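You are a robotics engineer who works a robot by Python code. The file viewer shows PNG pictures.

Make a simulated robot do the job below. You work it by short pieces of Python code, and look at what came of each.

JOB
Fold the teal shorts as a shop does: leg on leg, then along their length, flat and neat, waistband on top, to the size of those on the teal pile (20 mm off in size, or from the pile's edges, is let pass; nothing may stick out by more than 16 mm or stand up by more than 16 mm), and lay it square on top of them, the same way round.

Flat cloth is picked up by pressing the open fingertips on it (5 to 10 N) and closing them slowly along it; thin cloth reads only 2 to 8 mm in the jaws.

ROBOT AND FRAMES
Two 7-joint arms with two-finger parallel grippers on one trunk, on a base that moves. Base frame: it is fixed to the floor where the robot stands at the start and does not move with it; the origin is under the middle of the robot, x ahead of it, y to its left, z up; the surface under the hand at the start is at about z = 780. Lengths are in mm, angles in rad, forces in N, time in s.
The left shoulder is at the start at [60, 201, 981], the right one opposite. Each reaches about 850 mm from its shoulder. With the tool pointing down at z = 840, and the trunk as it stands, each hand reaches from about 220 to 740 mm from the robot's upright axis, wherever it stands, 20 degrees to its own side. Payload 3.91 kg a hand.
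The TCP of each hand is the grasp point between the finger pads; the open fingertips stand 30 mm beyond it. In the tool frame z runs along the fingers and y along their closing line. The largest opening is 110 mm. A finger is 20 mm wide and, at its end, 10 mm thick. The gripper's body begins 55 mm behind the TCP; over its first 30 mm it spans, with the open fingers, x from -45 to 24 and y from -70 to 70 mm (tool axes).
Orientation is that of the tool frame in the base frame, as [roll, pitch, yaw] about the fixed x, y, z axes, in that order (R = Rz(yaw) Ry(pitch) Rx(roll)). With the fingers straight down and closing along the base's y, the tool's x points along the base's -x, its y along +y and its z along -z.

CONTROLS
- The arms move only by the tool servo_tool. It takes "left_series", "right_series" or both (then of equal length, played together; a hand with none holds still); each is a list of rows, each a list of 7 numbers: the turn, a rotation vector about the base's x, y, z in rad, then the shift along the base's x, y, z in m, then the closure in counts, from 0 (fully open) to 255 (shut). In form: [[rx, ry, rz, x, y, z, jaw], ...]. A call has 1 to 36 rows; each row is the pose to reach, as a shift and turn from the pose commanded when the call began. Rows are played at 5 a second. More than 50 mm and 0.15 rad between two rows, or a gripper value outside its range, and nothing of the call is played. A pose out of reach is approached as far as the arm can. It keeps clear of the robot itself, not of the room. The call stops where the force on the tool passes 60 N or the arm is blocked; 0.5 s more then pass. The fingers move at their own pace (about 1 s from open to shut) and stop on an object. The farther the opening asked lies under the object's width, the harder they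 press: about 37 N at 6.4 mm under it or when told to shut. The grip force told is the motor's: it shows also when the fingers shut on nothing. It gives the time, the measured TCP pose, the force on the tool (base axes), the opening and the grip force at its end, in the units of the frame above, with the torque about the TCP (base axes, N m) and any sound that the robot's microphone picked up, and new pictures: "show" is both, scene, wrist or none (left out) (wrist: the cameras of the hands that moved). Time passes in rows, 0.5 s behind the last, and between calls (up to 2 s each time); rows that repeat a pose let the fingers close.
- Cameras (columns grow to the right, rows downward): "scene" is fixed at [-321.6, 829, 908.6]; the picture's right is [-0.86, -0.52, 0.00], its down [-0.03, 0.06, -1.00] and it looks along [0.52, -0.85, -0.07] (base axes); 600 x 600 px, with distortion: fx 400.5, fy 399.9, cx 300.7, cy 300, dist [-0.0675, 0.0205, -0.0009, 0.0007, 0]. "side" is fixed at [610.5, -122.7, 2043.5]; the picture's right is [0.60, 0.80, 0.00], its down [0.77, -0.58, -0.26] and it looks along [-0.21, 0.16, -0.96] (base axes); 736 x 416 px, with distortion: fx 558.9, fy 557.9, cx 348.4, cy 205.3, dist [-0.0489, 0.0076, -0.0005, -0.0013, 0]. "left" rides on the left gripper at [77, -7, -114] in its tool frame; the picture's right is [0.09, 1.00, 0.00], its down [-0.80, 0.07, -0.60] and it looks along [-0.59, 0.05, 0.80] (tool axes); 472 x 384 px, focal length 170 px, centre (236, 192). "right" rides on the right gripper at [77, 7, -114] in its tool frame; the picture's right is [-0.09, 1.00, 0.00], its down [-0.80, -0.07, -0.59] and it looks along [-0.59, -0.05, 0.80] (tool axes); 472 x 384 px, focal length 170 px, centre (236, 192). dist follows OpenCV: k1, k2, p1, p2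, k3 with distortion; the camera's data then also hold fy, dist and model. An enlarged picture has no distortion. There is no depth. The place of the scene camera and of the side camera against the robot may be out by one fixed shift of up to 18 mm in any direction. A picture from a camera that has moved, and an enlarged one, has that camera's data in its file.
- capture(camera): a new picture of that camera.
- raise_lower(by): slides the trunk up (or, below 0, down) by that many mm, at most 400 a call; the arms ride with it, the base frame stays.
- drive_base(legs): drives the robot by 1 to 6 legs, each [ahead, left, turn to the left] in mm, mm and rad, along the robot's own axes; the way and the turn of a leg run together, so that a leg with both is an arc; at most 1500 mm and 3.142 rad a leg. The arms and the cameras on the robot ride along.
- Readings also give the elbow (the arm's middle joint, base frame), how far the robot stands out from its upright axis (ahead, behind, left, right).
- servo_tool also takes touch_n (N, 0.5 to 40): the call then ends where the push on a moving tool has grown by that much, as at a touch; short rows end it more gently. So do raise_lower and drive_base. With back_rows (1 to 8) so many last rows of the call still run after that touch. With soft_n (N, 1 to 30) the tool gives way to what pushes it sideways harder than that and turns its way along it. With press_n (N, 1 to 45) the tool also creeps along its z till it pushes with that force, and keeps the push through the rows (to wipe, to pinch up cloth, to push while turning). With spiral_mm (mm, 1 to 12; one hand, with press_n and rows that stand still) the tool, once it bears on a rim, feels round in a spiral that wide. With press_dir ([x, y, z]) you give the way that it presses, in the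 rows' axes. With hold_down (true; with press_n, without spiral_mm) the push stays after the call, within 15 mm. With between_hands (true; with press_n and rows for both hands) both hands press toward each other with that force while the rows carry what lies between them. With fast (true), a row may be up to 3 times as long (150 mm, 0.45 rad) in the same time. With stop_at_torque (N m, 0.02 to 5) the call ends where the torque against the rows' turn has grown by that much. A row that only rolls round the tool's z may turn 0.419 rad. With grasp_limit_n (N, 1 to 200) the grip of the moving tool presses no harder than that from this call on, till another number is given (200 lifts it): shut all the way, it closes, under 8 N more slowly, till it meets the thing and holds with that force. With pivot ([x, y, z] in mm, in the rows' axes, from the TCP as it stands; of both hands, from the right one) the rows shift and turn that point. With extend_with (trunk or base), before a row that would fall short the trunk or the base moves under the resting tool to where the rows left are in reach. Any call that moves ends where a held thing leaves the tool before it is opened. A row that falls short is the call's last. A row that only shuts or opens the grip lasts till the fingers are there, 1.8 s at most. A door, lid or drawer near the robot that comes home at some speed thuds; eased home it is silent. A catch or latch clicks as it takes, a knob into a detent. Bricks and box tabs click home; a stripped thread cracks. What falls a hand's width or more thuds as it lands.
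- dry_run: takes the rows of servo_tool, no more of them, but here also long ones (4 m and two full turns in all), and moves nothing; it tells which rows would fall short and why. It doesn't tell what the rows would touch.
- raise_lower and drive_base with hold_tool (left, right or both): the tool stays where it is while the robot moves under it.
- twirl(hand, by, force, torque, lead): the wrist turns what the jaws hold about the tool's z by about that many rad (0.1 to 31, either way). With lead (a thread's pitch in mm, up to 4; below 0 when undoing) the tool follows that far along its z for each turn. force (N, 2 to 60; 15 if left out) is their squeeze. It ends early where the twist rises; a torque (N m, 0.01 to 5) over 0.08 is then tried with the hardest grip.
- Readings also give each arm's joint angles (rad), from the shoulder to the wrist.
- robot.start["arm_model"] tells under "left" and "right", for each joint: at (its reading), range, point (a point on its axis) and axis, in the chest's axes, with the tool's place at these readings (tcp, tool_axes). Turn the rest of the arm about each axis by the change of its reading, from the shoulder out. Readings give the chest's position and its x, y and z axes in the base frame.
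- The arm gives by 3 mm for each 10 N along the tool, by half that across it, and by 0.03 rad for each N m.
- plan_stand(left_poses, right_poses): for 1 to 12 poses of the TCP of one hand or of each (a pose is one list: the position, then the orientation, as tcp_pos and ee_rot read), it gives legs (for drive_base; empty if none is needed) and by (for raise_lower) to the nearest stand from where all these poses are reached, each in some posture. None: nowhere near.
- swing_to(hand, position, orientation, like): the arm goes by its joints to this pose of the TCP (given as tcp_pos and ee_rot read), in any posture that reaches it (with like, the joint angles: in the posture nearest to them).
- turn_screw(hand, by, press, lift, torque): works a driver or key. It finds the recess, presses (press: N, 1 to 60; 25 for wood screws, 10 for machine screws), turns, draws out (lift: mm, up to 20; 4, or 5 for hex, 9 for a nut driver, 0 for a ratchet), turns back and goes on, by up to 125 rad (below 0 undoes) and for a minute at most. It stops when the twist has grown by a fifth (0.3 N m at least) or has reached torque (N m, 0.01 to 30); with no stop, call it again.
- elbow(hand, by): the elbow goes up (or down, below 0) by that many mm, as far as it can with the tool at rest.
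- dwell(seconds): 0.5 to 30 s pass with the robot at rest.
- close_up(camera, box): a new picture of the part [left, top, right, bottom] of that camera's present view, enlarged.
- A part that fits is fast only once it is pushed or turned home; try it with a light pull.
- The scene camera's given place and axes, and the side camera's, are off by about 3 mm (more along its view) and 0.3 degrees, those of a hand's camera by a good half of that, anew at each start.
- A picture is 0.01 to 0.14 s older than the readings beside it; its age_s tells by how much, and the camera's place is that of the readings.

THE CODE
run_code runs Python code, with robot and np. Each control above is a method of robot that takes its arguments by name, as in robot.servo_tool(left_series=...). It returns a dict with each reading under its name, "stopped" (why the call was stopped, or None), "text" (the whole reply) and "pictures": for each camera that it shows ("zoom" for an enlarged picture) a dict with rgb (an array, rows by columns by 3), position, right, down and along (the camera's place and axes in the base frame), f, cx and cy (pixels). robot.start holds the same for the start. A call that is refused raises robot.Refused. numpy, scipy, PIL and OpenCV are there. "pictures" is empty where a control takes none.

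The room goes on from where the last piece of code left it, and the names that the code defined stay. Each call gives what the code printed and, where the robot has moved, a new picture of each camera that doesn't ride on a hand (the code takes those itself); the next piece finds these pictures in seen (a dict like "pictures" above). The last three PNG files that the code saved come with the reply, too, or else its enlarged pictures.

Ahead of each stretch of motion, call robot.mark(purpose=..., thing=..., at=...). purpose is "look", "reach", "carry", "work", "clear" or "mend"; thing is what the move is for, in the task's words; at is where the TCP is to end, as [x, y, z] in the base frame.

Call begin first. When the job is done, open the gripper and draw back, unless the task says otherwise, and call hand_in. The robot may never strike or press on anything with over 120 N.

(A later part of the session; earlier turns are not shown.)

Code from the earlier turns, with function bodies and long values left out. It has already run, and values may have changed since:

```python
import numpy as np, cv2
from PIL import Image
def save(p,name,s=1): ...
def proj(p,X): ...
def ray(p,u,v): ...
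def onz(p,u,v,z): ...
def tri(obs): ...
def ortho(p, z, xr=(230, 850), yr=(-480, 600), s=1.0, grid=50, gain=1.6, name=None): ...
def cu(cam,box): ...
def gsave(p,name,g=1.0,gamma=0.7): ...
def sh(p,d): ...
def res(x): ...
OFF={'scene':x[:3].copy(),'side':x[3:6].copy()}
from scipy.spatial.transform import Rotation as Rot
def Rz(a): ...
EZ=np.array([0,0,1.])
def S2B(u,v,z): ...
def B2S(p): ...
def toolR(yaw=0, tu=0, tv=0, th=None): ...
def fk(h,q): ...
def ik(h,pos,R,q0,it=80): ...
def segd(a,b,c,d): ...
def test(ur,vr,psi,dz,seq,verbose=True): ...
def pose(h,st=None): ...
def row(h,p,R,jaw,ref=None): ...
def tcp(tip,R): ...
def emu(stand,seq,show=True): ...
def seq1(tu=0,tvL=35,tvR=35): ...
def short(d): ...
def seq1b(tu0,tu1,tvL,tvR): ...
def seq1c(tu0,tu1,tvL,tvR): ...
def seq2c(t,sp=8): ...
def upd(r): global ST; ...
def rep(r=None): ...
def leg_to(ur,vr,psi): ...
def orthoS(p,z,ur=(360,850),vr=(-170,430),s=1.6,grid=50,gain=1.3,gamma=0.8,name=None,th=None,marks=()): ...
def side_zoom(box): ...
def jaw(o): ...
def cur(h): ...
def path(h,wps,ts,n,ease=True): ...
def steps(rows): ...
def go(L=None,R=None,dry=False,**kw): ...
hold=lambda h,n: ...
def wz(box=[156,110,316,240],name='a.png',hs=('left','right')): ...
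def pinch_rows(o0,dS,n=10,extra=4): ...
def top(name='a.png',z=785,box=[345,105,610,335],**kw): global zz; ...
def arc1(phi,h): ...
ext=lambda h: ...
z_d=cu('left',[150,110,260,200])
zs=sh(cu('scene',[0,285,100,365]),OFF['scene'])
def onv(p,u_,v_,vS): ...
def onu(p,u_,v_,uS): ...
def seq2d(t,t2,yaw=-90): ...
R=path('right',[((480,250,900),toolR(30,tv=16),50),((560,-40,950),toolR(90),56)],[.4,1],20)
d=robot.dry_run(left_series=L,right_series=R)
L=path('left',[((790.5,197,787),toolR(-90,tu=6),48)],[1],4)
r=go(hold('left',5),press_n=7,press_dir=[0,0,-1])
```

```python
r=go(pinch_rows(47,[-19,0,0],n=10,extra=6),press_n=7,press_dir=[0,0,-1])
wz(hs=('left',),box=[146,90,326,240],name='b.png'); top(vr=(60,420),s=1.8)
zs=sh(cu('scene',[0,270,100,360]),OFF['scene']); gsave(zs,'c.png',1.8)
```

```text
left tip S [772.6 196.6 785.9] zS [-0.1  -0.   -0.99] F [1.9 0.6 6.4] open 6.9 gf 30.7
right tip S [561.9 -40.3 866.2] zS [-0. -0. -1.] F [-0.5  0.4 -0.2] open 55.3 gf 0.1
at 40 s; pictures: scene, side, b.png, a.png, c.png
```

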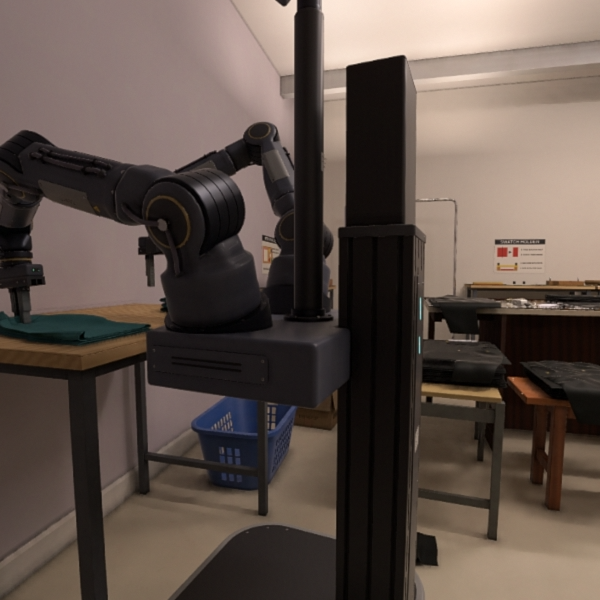

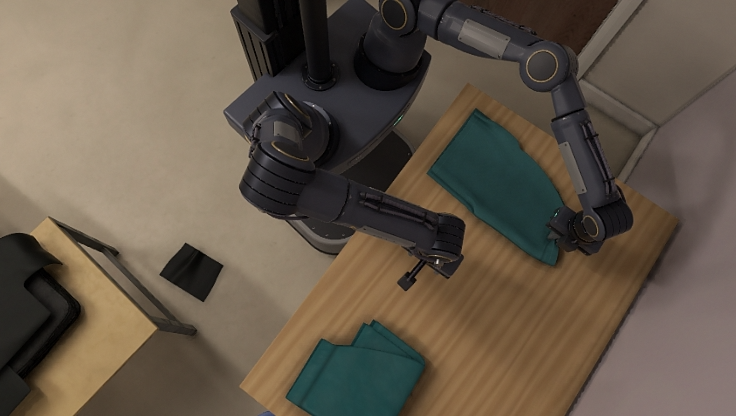

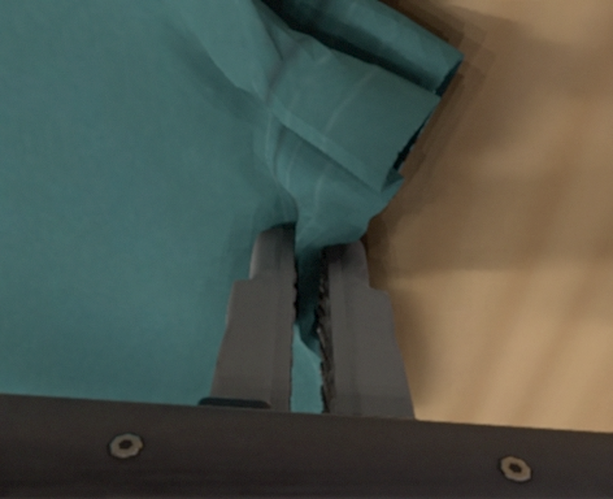

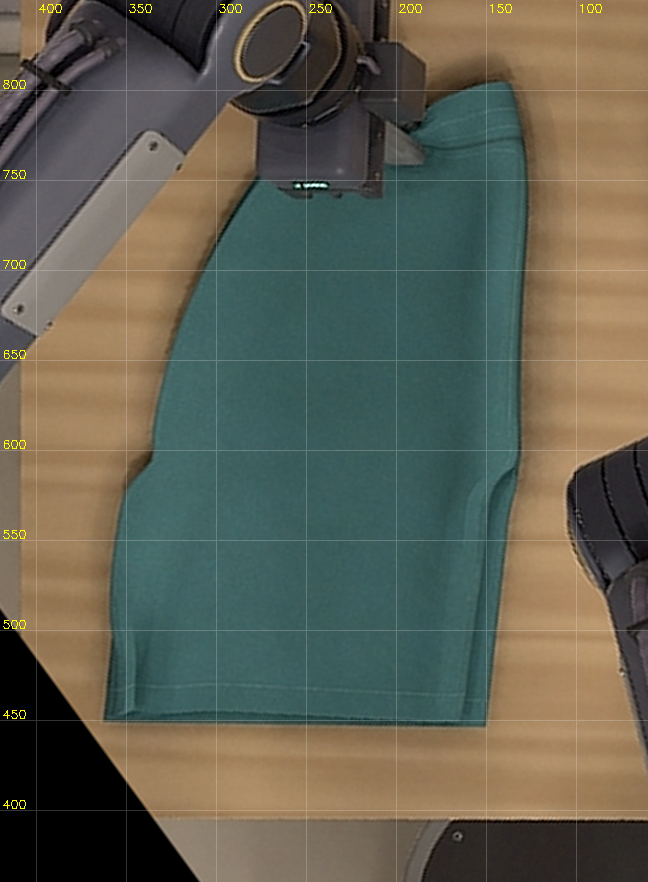

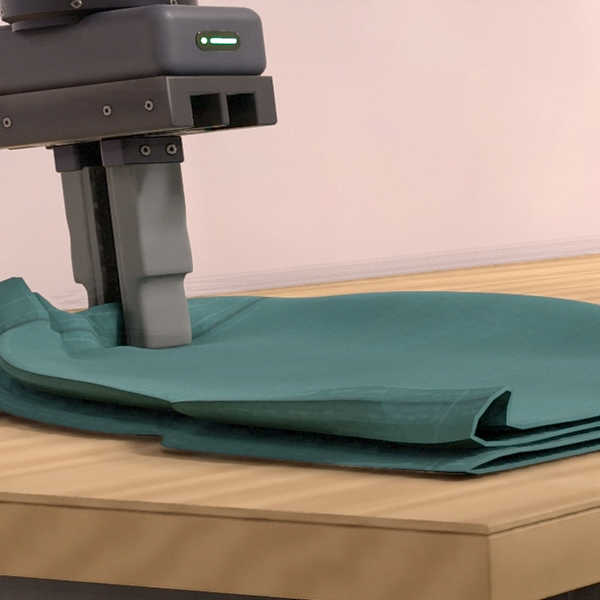

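```python
wp=[((742,197,842),toolR(-90,tu=6),0),((688,198,902),toolR(-90,tu=4),0),((630,200,947),toolR(-90.5,tu=-2),0),((580,201,958),toolR(-91,tu=-9),0),((525,203,930),toolR(-92,tu=-18),0),((475,205,878),toolR(-92.5,tu=-28),0)]
def chord_t(h,wp):
    P_=np.array([cur(h)[0]]+[w[0] for w in wp],float); c=np.cumsum(np.linalg.norm(np.diff(P_,axis=0),axis=1)); return c/c[-1]
L=path('left',wp,chord_t('left',wp),24)
ex=[row('left',tcp(t,R),R,j) for t,R,j in [((448,206,835),toolR(-93,tu=-33),255),((432,206,800),toolR(-93,tu=-35),255),((375,206,797),toolR(-93,tu=-18),170)]]
d=robot.dry_run(left_series=L+ex); print(steps(L),d['text'])
if short(d)=='OK':
    robot.mark(purpose='work',thing='teal shorts: fold waistband over the legs',at=list(map(float,tcp((432,206,800),toolR(-93,tu=-35)))))
    r=go(L); top(vr=(60,420),ur=(340,700),s=2.4,box=[390,90,560,260],z=792); wz(hs=('left',),name='b.png',box=[60,20,412,300])
    zs=sh(cu('scene',[10,230,170,380]),OFF['scene']); gsave(zs,'c.png',1.8)
```

```text
(np.float64(23.0), np.float64(0.053)) every row is in reach
left tip S [474.2 203.9 875.2] zS [ 0.47  0.   -0.88] F [0.8 0.6 0.1] open 5.1 gf 22.9
right tip S [562.1 -40.1 866.1] zS [-0. -0. -1.] F [ 0.  -0.6  0.8] open 55.3 gf 0.0
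at 45 s; pictures: scene, side, a.png, b.png, c.png
```

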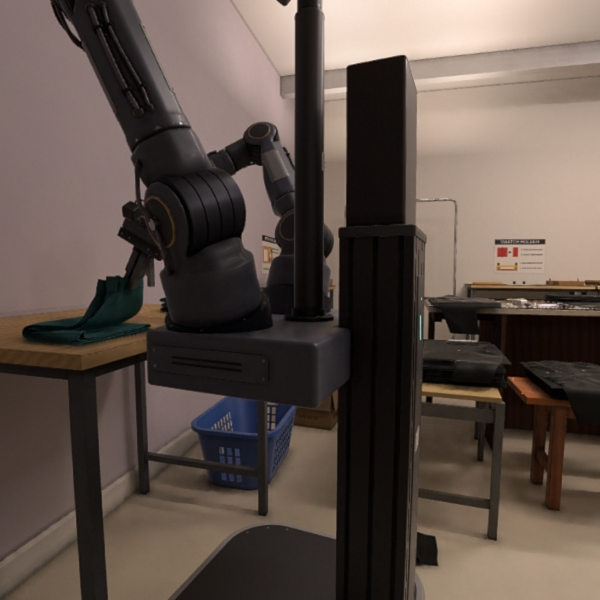

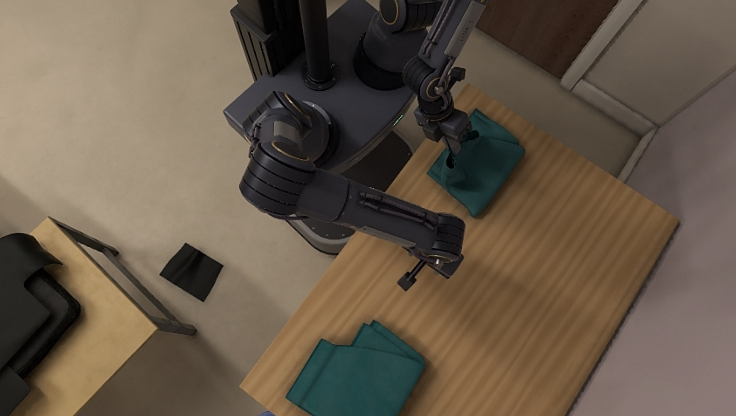

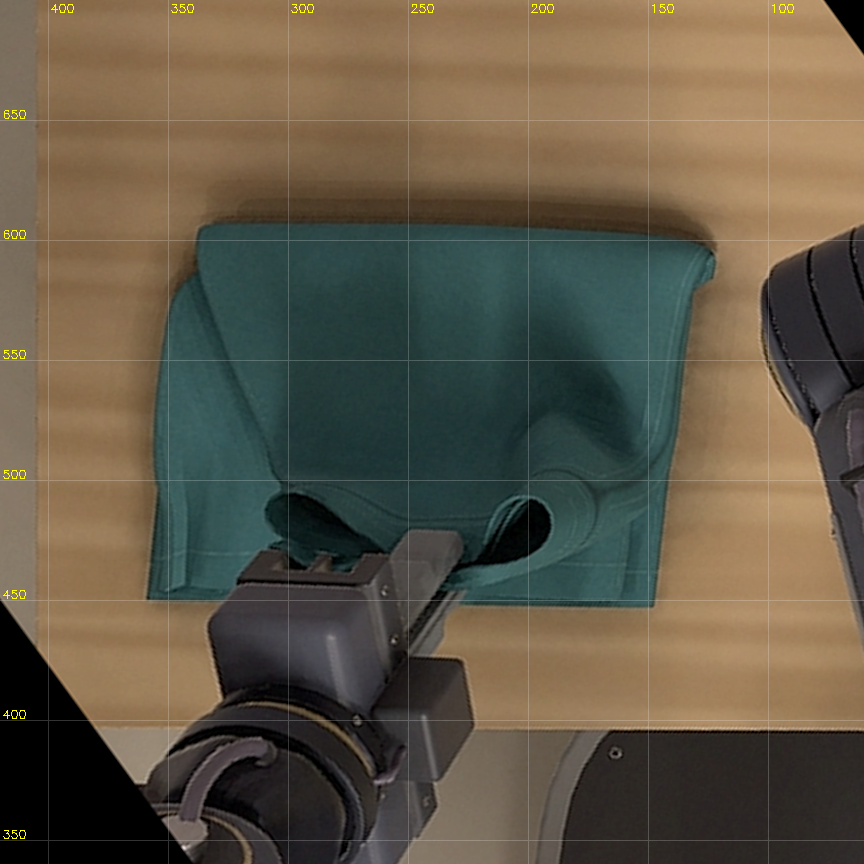

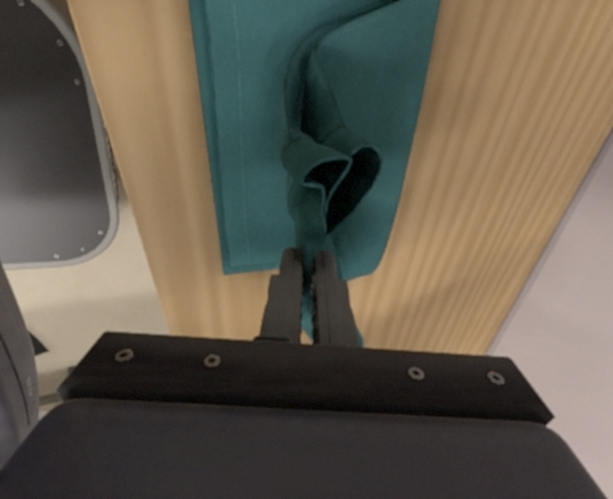

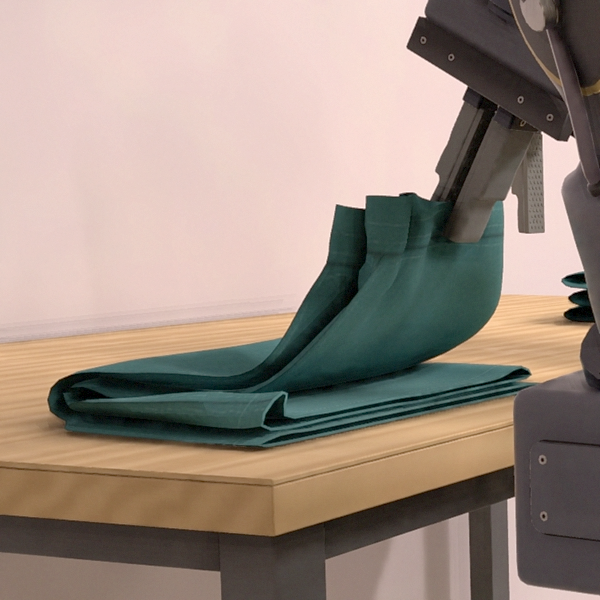

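```python
wp=[((449,205,835),toolR(-92.5,tu=-33),0),((434,205,796),toolR(-92.5,tu=-36),0)]
L=path('left',wp,chord_t('left',wp),8)
r=go(L); top(vr=(60,420),ur=(340,700),s=2.4,box=[390,90,560,260],z=792); wz(hs=('left',),name='b.png',box=[100,40,372,280])
zs=sh(cu('scene',[10,260,170,380]),OFF['scene']); gsave(zs,'c.png',1.8)
```

```text
left tip S [432.5 206.3 793.8] zS [ 0.59 -0.   -0.81] F [ 0.1 -0.8 -0.2] open 5.1 gf 22.6
right tip S [562.  -40.5 866.1] zS [-0. -0. -1.] F [-0.4  0.2  0.8] open 55.3 gf 0.1
at 47 s; pictures: scene, side, a.png, b.png, c.png
```

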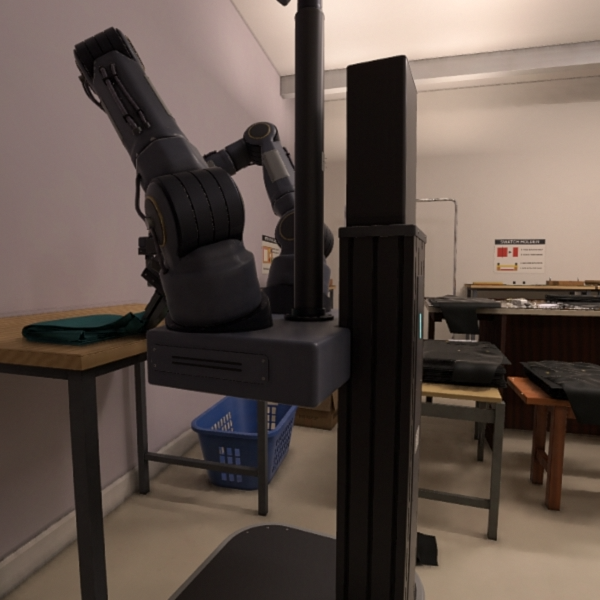

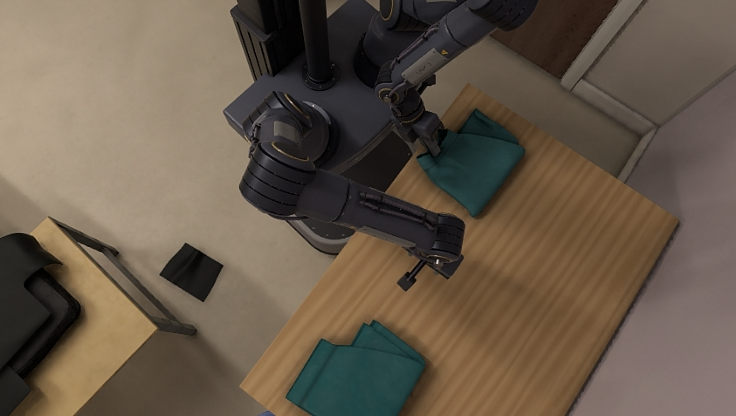

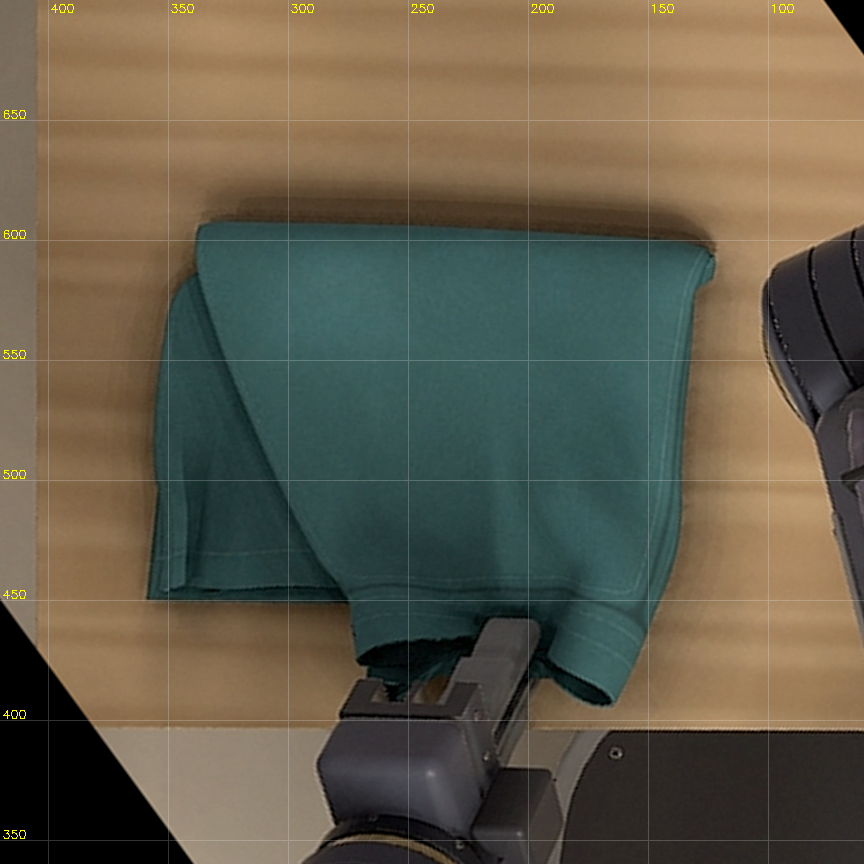

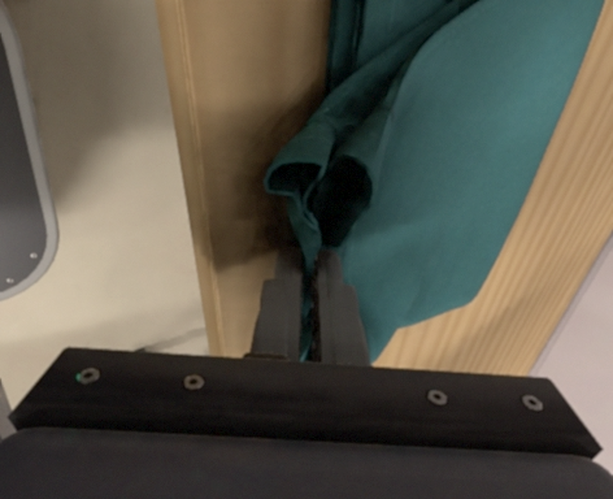

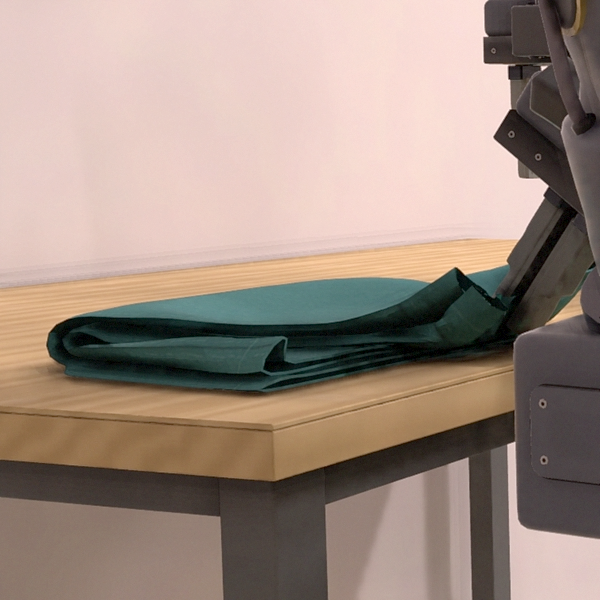

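```python
wp=[((431,206,796),toolR(-92.5,tu=-33),14),((423,206,796),toolR(-92.5,tu=-28),28),((400,206,794),toolR(-92.5,tu=-20),34),((373,206,794),toolR(-92.5,tu=-14),34),((368,210,835),toolR(-92.5,tu=-8),34)]
L=path('left',wp,[3/18,6/18,10/18,14/18,1],18,ease=False)
d=robot.dry_run(left_series=L); print(steps(L),d['text'])
if short(d)=='OK':
    robot.mark(purpose='clear',thing='waistband of the teal shorts',at=list(map(float,tcp(*wp[-1][:2]))))
    r=go(L); top(vr=(60,420),ur=(340,700),s=2.4,box=[390,90,560,260],z=795); wz(hs=('left',),name='b.png',box=[160,40,432,280])
    zs=sh(cu('scene',[10,260,170,380]),OFF['scene']); gsave(zs,'c.png',1.8)
```

```text
(np.float64(15.3), np.float64(0.037)) every row is in reach
left tip S [367.5 209.8 835. ] zS [ 0.14  0.   -0.99] F [0.7 0.6 0.1] open 33.2 gf 0.0
right tip S [562.1 -40.2 866.1] zS [-0. -0. -1.] F [-1.  0.  0.] open 55.3 gf 0.0
at 52 s; pictures: scene, side, a.png, b.png, c.png
```

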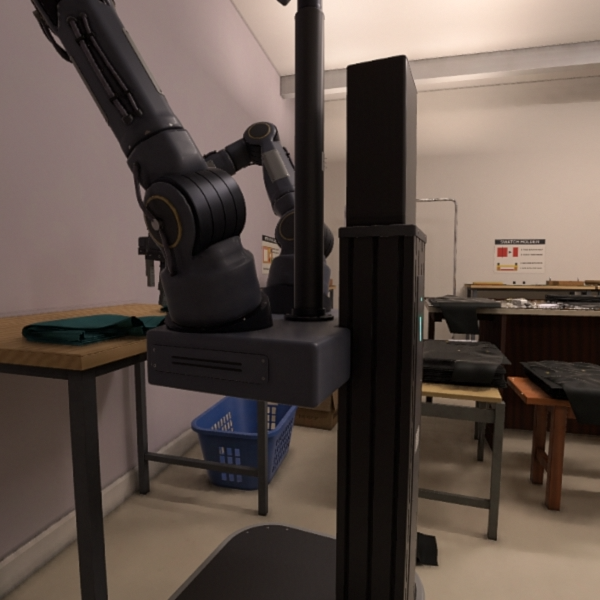

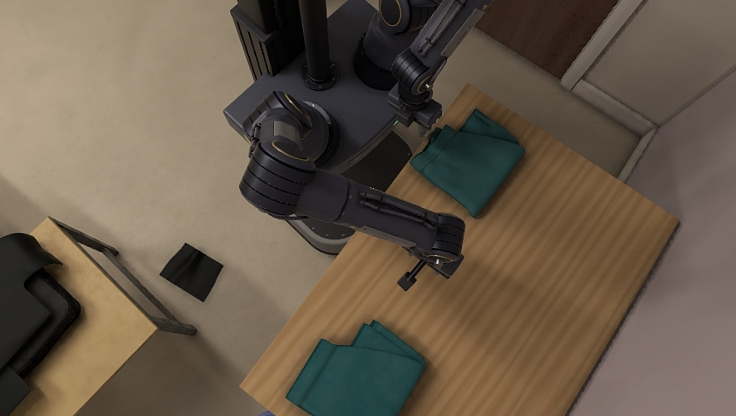

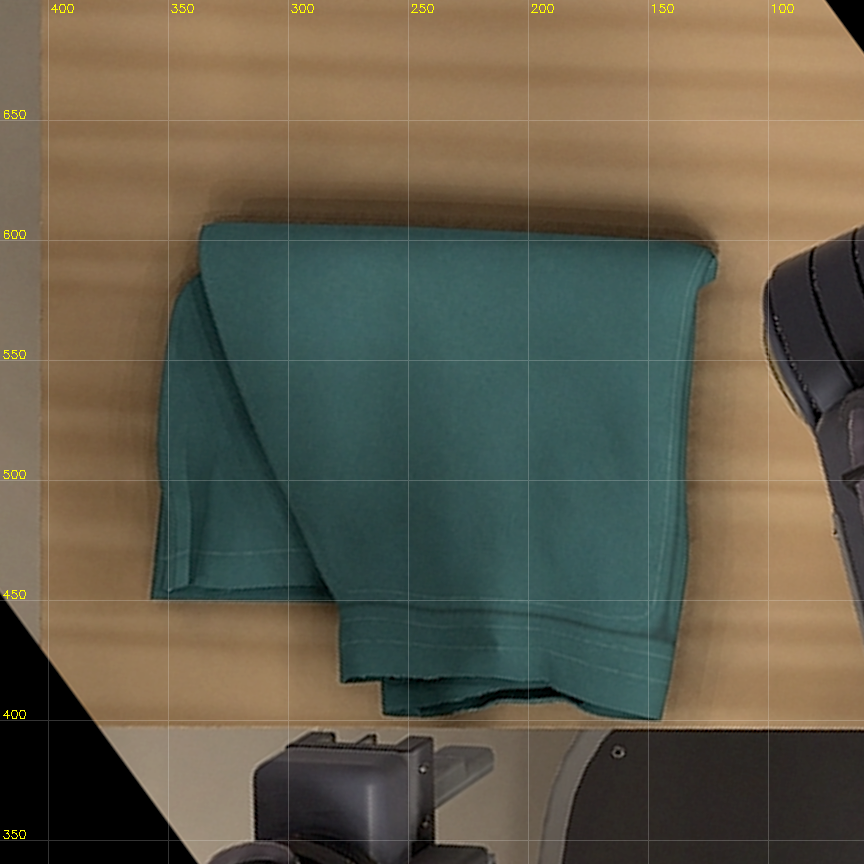

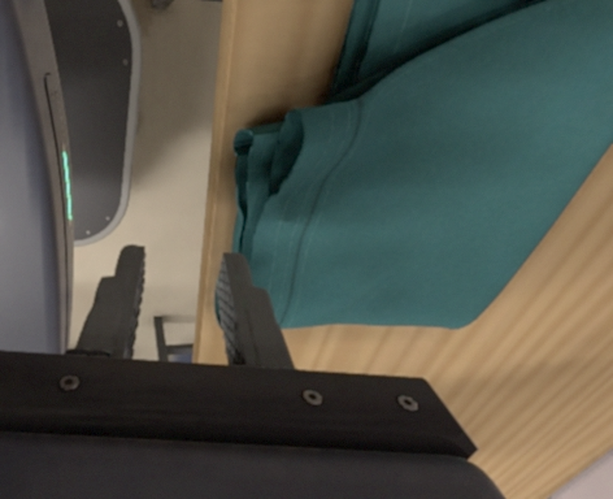

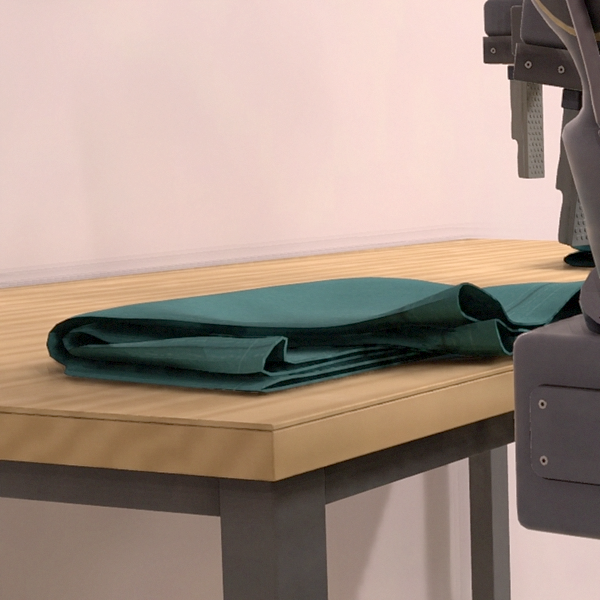

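```python
print('waist loop top',onv(zs,465,283,268),'fold top',onv(zs,85,314,335),'fold apex',onv(zs,47,342,337))
SDn=sh(robot.capture(camera='side')['pictures']['side'],OFF['side'])
for px in[(186,243),(223,265),(204,302),(160,274)]: print('rag',B2S(onz(SDn,*px,0)).round())
for px in[(193,334),(117,254)]: print('bench foot',B2S(onz(SDn,*px,0)).round())
orthoS(SDn,0,ur=(-500,600),vr=(-900,500),s=0.7,grid=100,name='a.png')
zp2=side_zoom([275,312,440,416]); PT=np.radians(21)
orthoS(zp2,817,ur=(420,720),vr=(-510,-200),s=2.8,grid=20,name='b.png',th=PT)
pr=robot.capture(camera='right')['pictures']['right']; gsave(pr,'c.png',1.2)
```

```text
waist loop top [416.91193645 268.         820.06855756] fold top [582.02303949 335.         807.34976457] fold apex [604.08977801 337.         792.98403275]
rag [-183. -321.    0.]
rag [ -19. -303.    0.]
rag [  11. -449.    0.]
rag [-185. -467.    0.]
bench foot [  52. -560.    0.]
bench foot [-364. -506.    0.]
at 52 s; pictures: a.png, b.png, c.png
```

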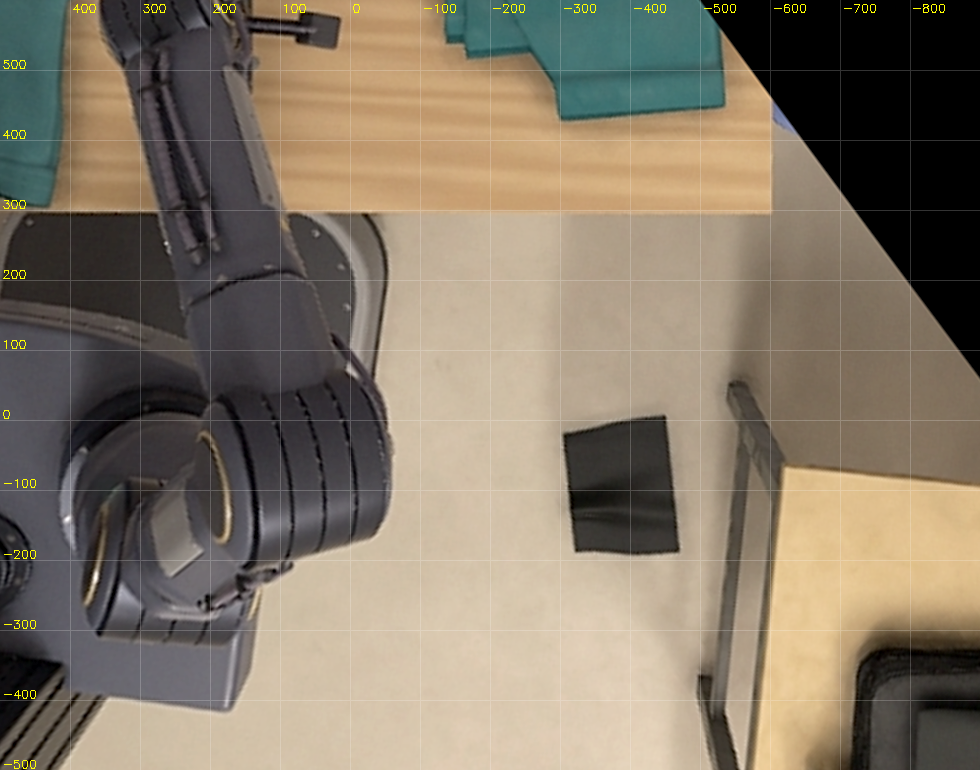

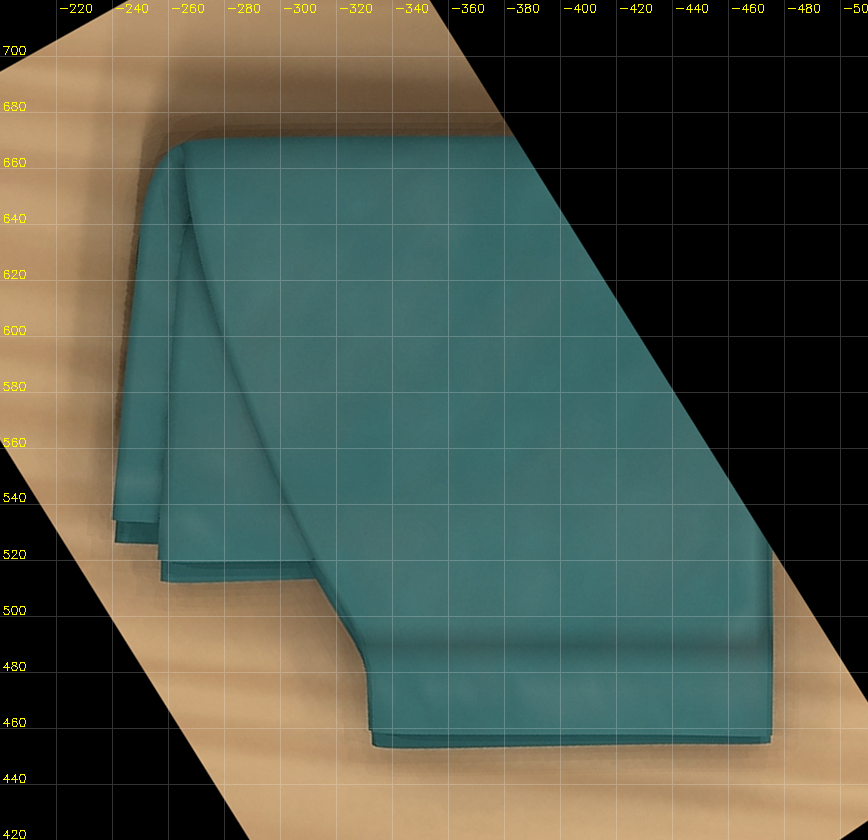

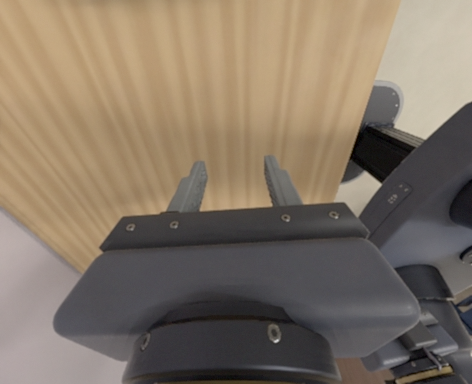

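```python
zs4=sh(cu('scene',[90,280,190,360]),OFF['scene']); gsave(zs4,'a.png',2.0)
z_d=cu('left',[235,70,335,190]); gsave(z_d,'b.png',1.6)
z_e=side_zoom([405,110,485,190]); orthoS(z_e,805,ur=(380,480),vr=(120,300),s=5,grid=10,name='c.png')
RP=Rz(PT)
def P2S(u,v,z): return tuple(B2S(RP@np.array([u,v,z],float)))
def S2P(p): return RP.T@S2B(*p)
def seq3(t):
    f=lambda u,z,tu:(((P2S(u,-289.5,z)),toolR(-90,tu=tu,th=PT)),((P2S(u,-432.5,z)),toolR(90,tu=tu,th=PT)))
    return [('a',((520,100,1030),toolR(-92,tu=5)),((520,-43,1030),toolR(88,tu=5))),('0',*f(450,1020,5)),('1',*f(480,970,5)),('2',*f(560,900,t*.7)),('3',*f(635,840,t)),('4',*f(690,850,t*.6))]
for stand in[(200,-30,-10,150),(200,-30,-15,100),(185,-30,-12,100)]:
    print(stand,short(emu(stand,seq3(25),False)))
print(short(emu((129.8,193,-8,4),[('a',((480,270,870),toolR(-92.2,tu=3)),((570,60,860),toolR(87.8,tu=3))),('p',((589,308,786),toolR(-92.2,tu=7)),((583.5,165,786),toolR(87.8,tu=7))),('q',((575,308,786),toolR(-92.2,tu=20)),((570,165,786),toolR(87.8,tu=20))),('r',((500,308,920),toolR(-92.2,tu=5)),((494.5,165,920),toolR(87.8,tu=5)))],False)))
```

```text
(200, -30, -10, 150) OK
(200, -30, -15, 100) OK
(185, -30, -12, 100) OK
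OK
at 52 s; pictures: scene, side, a.png, b.png, c.png
```

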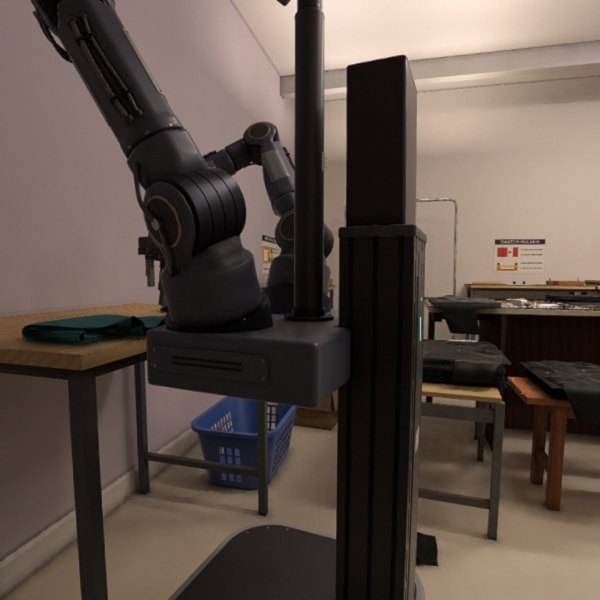

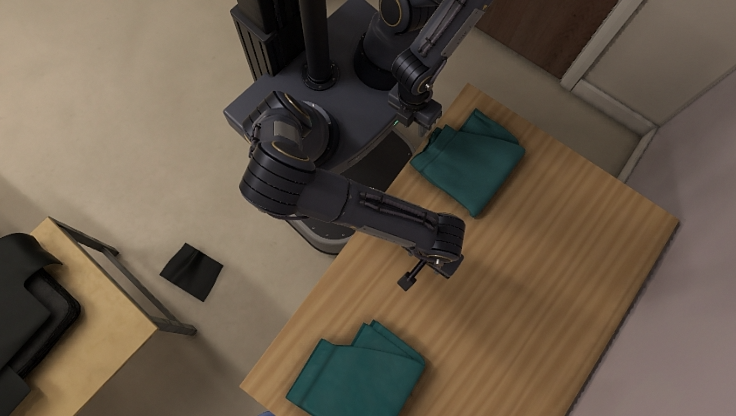

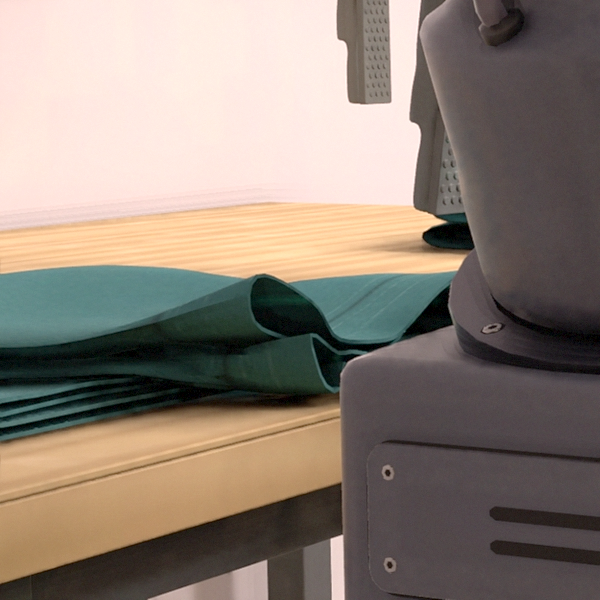

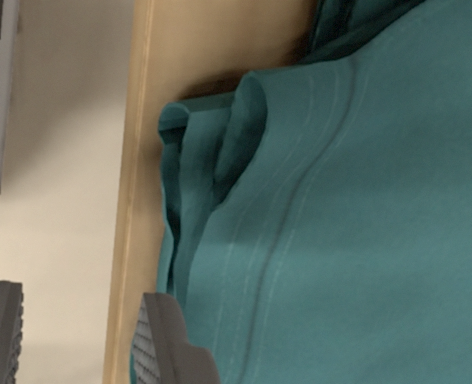

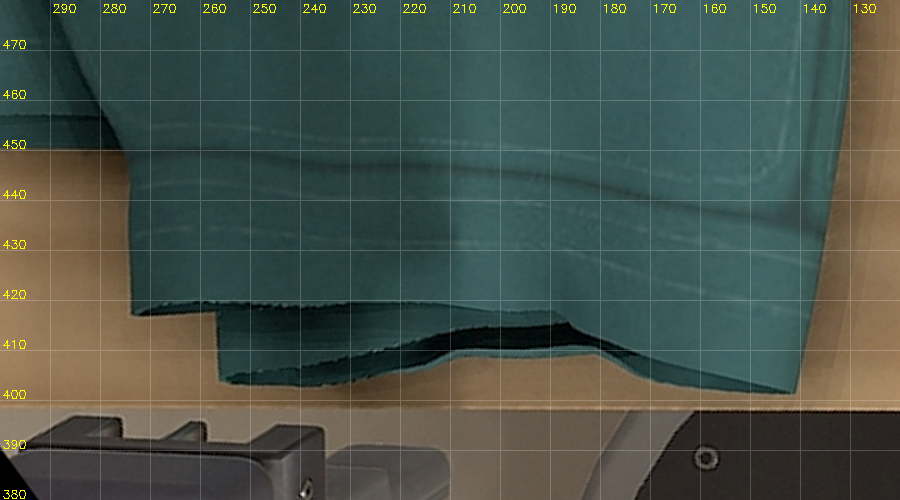

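```python
L=path('left',[((470,265,862),toolR(-92.2,tu=0),38),((591,308,828),toolR(-92.2,tu=7),43)],[.45,1],12)
R=path('right',[((575,70,858),toolR(88.5,tu=3),48),((585.5,165,828),toolR(87.8,tu=7),43)],[.5,1],12)
d=robot.dry_run(left_series=L,right_series=R); print(steps(L),steps(R),d['text'])
if short(d)=='OK':
    robot.mark(purpose='reach',thing='folded teal shorts, at the fold',at=list(map(float,tcp((591,308,786),toolR(-92.2,tu=7)))))
    r=go(L,R); wz(box=[126,70,346,250],name='b.png')
    a=orthoS(w_left,793,ur=(530,650),vr=(260,380),s=4,grid=10); b=orthoS(w_right,793,ur=(530,650),vr=(100,220),s=4,grid=10)
    Image.fromarray(np.hstack([a,b])).save('a.png')
```

```text
(np.float64(26.6), np.float64(0.029)) (np.float64(22.3), np.float64(0.014)) every row is in reach
left tip S [592.4 308.7 828.7] zS [-0.12 -0.   -0.99] F [0.  0.8 0. ] open 42.1 gf 0.0
right tip S [584.4 165.  826.4] zS [-0.12  0.01 -0.99] F [-0.2  0.7  0.2] open 43.4 gf 0.1
at 56 s; pictures: scene, side, b.png, a.png
```

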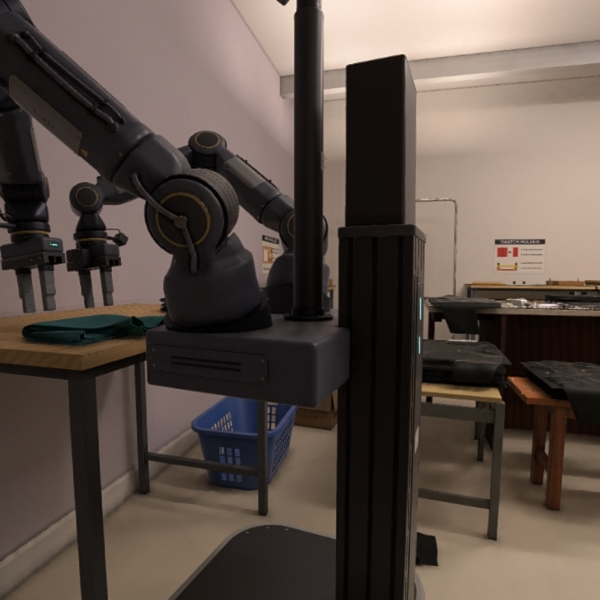

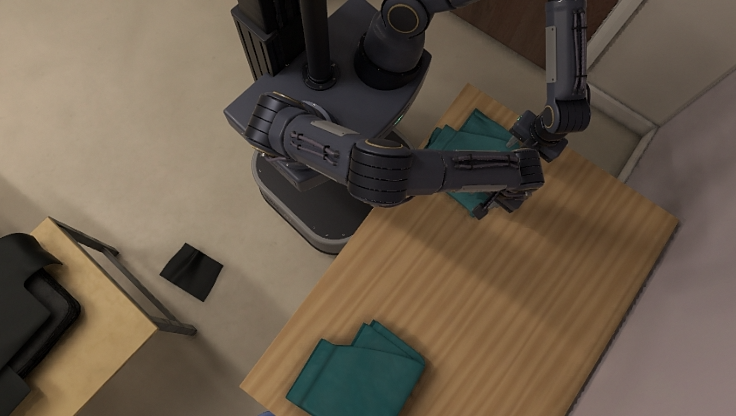

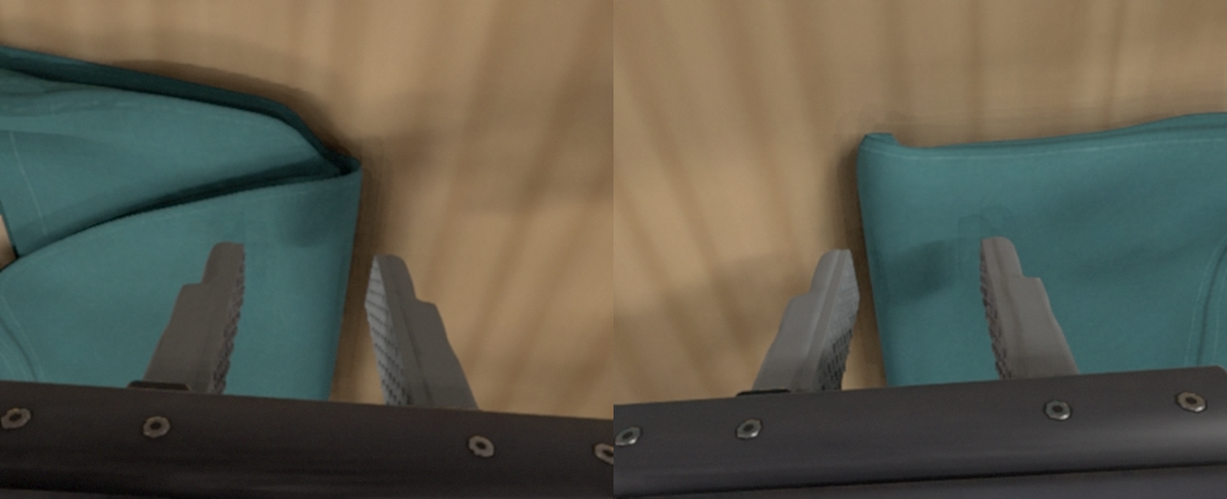

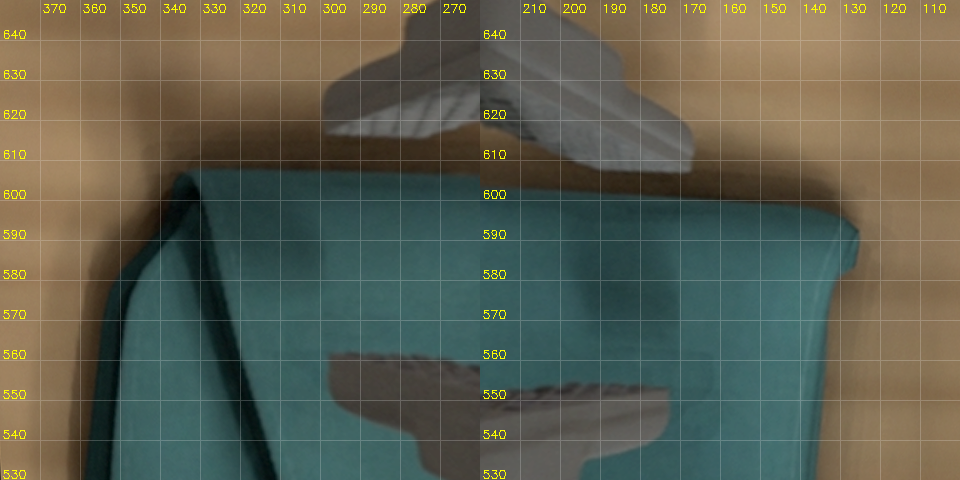

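```python
L=path('left',[((591,307,789.5),toolR(-92.2,tu=5.5),43)],[1],4)
R=path('right',[((585,166,789.5),toolR(87.8,tu=5.5),43)],[1],4)
r=go(L,R)
r=go(hold('left',6),hold('right',6),press_n=7,press_dir=[0,0,-1])
for h in('left','right'): print(B2S(r[h+'_torque']).round(3))
wz(box=[146,100,326,250],name='b.png')
zs=sh(cu('scene',[5,275,105,365]),OFF['scene']); gsave(zs,'c.png',1.8)
```

```text
left tip S [591.3 305.1 790.3] zS [-0.1  0.  -1. ] F [ 0.3 -0.5  1. ] open 42.1 gf 0.1
right tip S [583.2 164.4 791.6] zS [-0.09 -0.   -1.  ] F [ 1.1 -0.4  0.9] open 43.4 gf 0.1
left tip S [591.4 305.5 786.1] zS [-0.1  0.  -1. ] F [0.9 0.8 6.3] open 42.2 gf 0.4
right tip S [585.  165.4 785.4] zS [-0.1 -0.  -1. ] F [ 0.2 -1.2  6.2] open 43.4 gf 0.1
[-0.001  0.136 -0.02 ]
[ 0.003  0.114 -0.03 ]
at 59 s; pictures: scene, side, b.png, c.png
```

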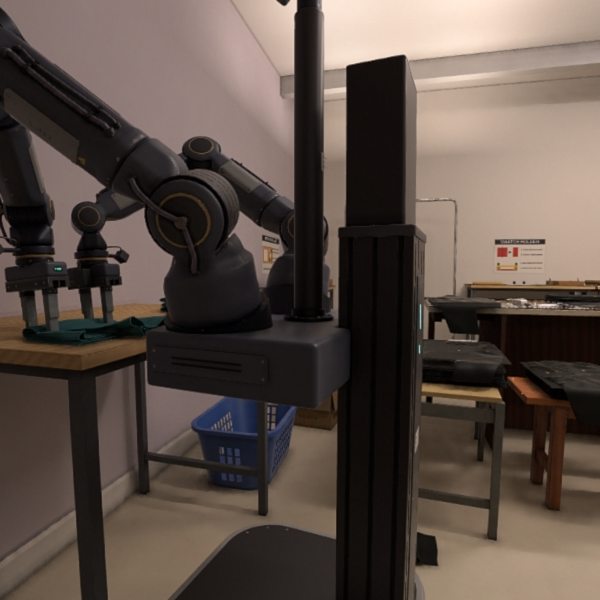

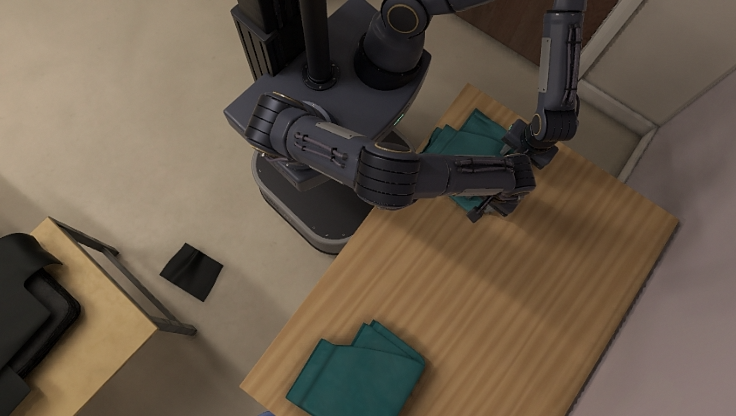

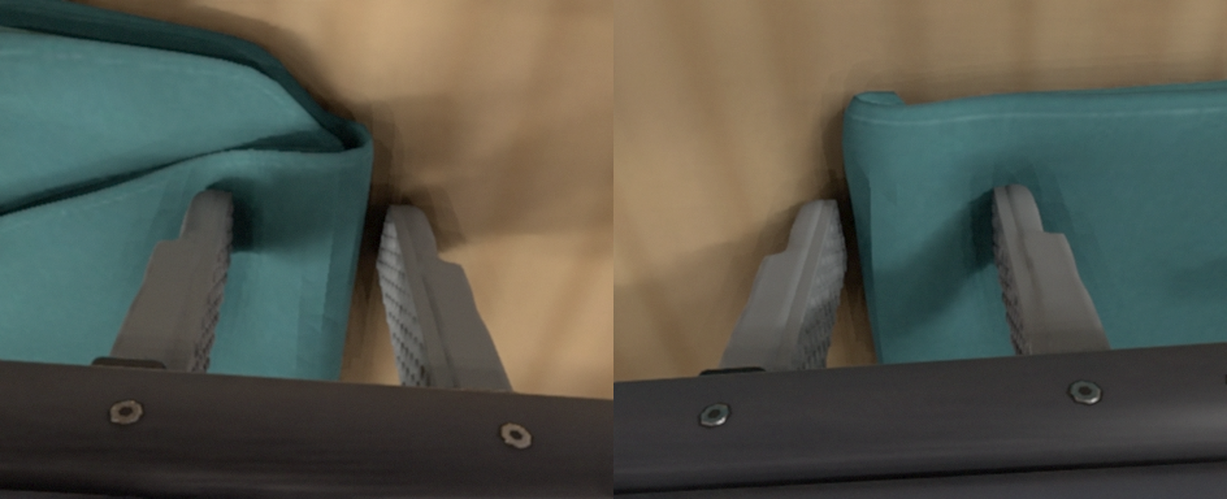

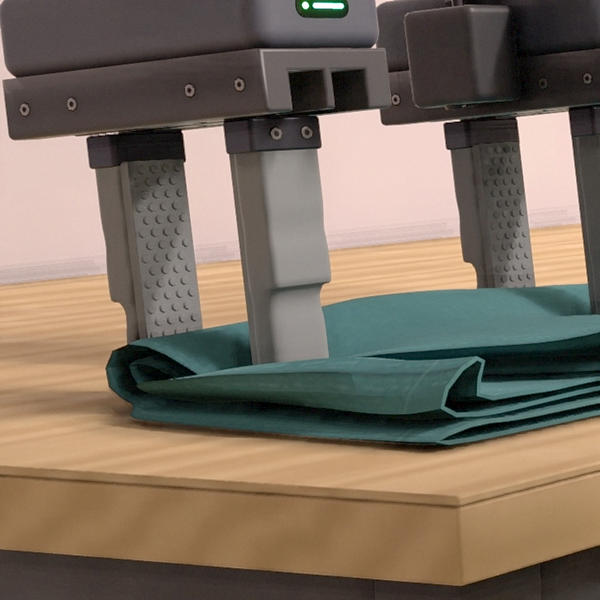

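```python
def scoop(h,yaw,o0=43,t0=5.5,n=10,extra=6):
    p0,R0_=pose(h); rows=[]
    e=Rz(np.radians(-2.2))[:,0]
    def tipoff(o,t): return e*(o/2*np.cos(np.radians(t)))-EZ*(o/2*np.sin(np.radians(t)))
    Ra=toolR(yaw,tu=t0); a=tcp(tipoff(o0,t0),Ra)
    for k in range(1,n+1):
        o=o0*(1-k/n); oe=max(o,11); t=np.degrees(np.arcsin((4.8+0.6*k/n)/(oe+7)))
        Rb=toolR(yaw,tu=t); b=tcp(tipoff(oe,t)+e*1.5*k/n,Rb)
        rows.append(list(map(float,Rot.from_matrix(Rb@Ra.T).as_rotvec()))+list(map(float,(b-a)/1000))+[jaw(o)])
    return rows+[rows[-1]]*extra
L=scoop('left',-92.2); R=scoop('right',87.8); print(np.round(L[9],4),steps(L))
r=go(L,R,press_n=7,press_dir=[0,0,-1])
wz(box=[146,90,326,240],name='b.png')
zs=sh(cu('scene',[5,275,125,375]),OFF['scene']); gsave(zs,'c.png',1.8)
```

```text
[-6.030e-02  1.998e-01 -0.000e+00 -8.300e-03 -1.900e-03 -8.000e-04
  2.550e+02] (np.float64(1.7), np.float64(0.051))
left tip S [577.4 305.3 786.9] zS [-0.3  -0.   -0.95] F [ 2.3 -0.4  6.4] open 9.8 gf 36.5
right tip S [571.4 166.6 787. ] zS [-0.3  -0.   -0.96] F [1.5 0.5 6.3] open 9.4 gf 36.9
at 63 s; pictures: scene, side, b.png, c.png
```

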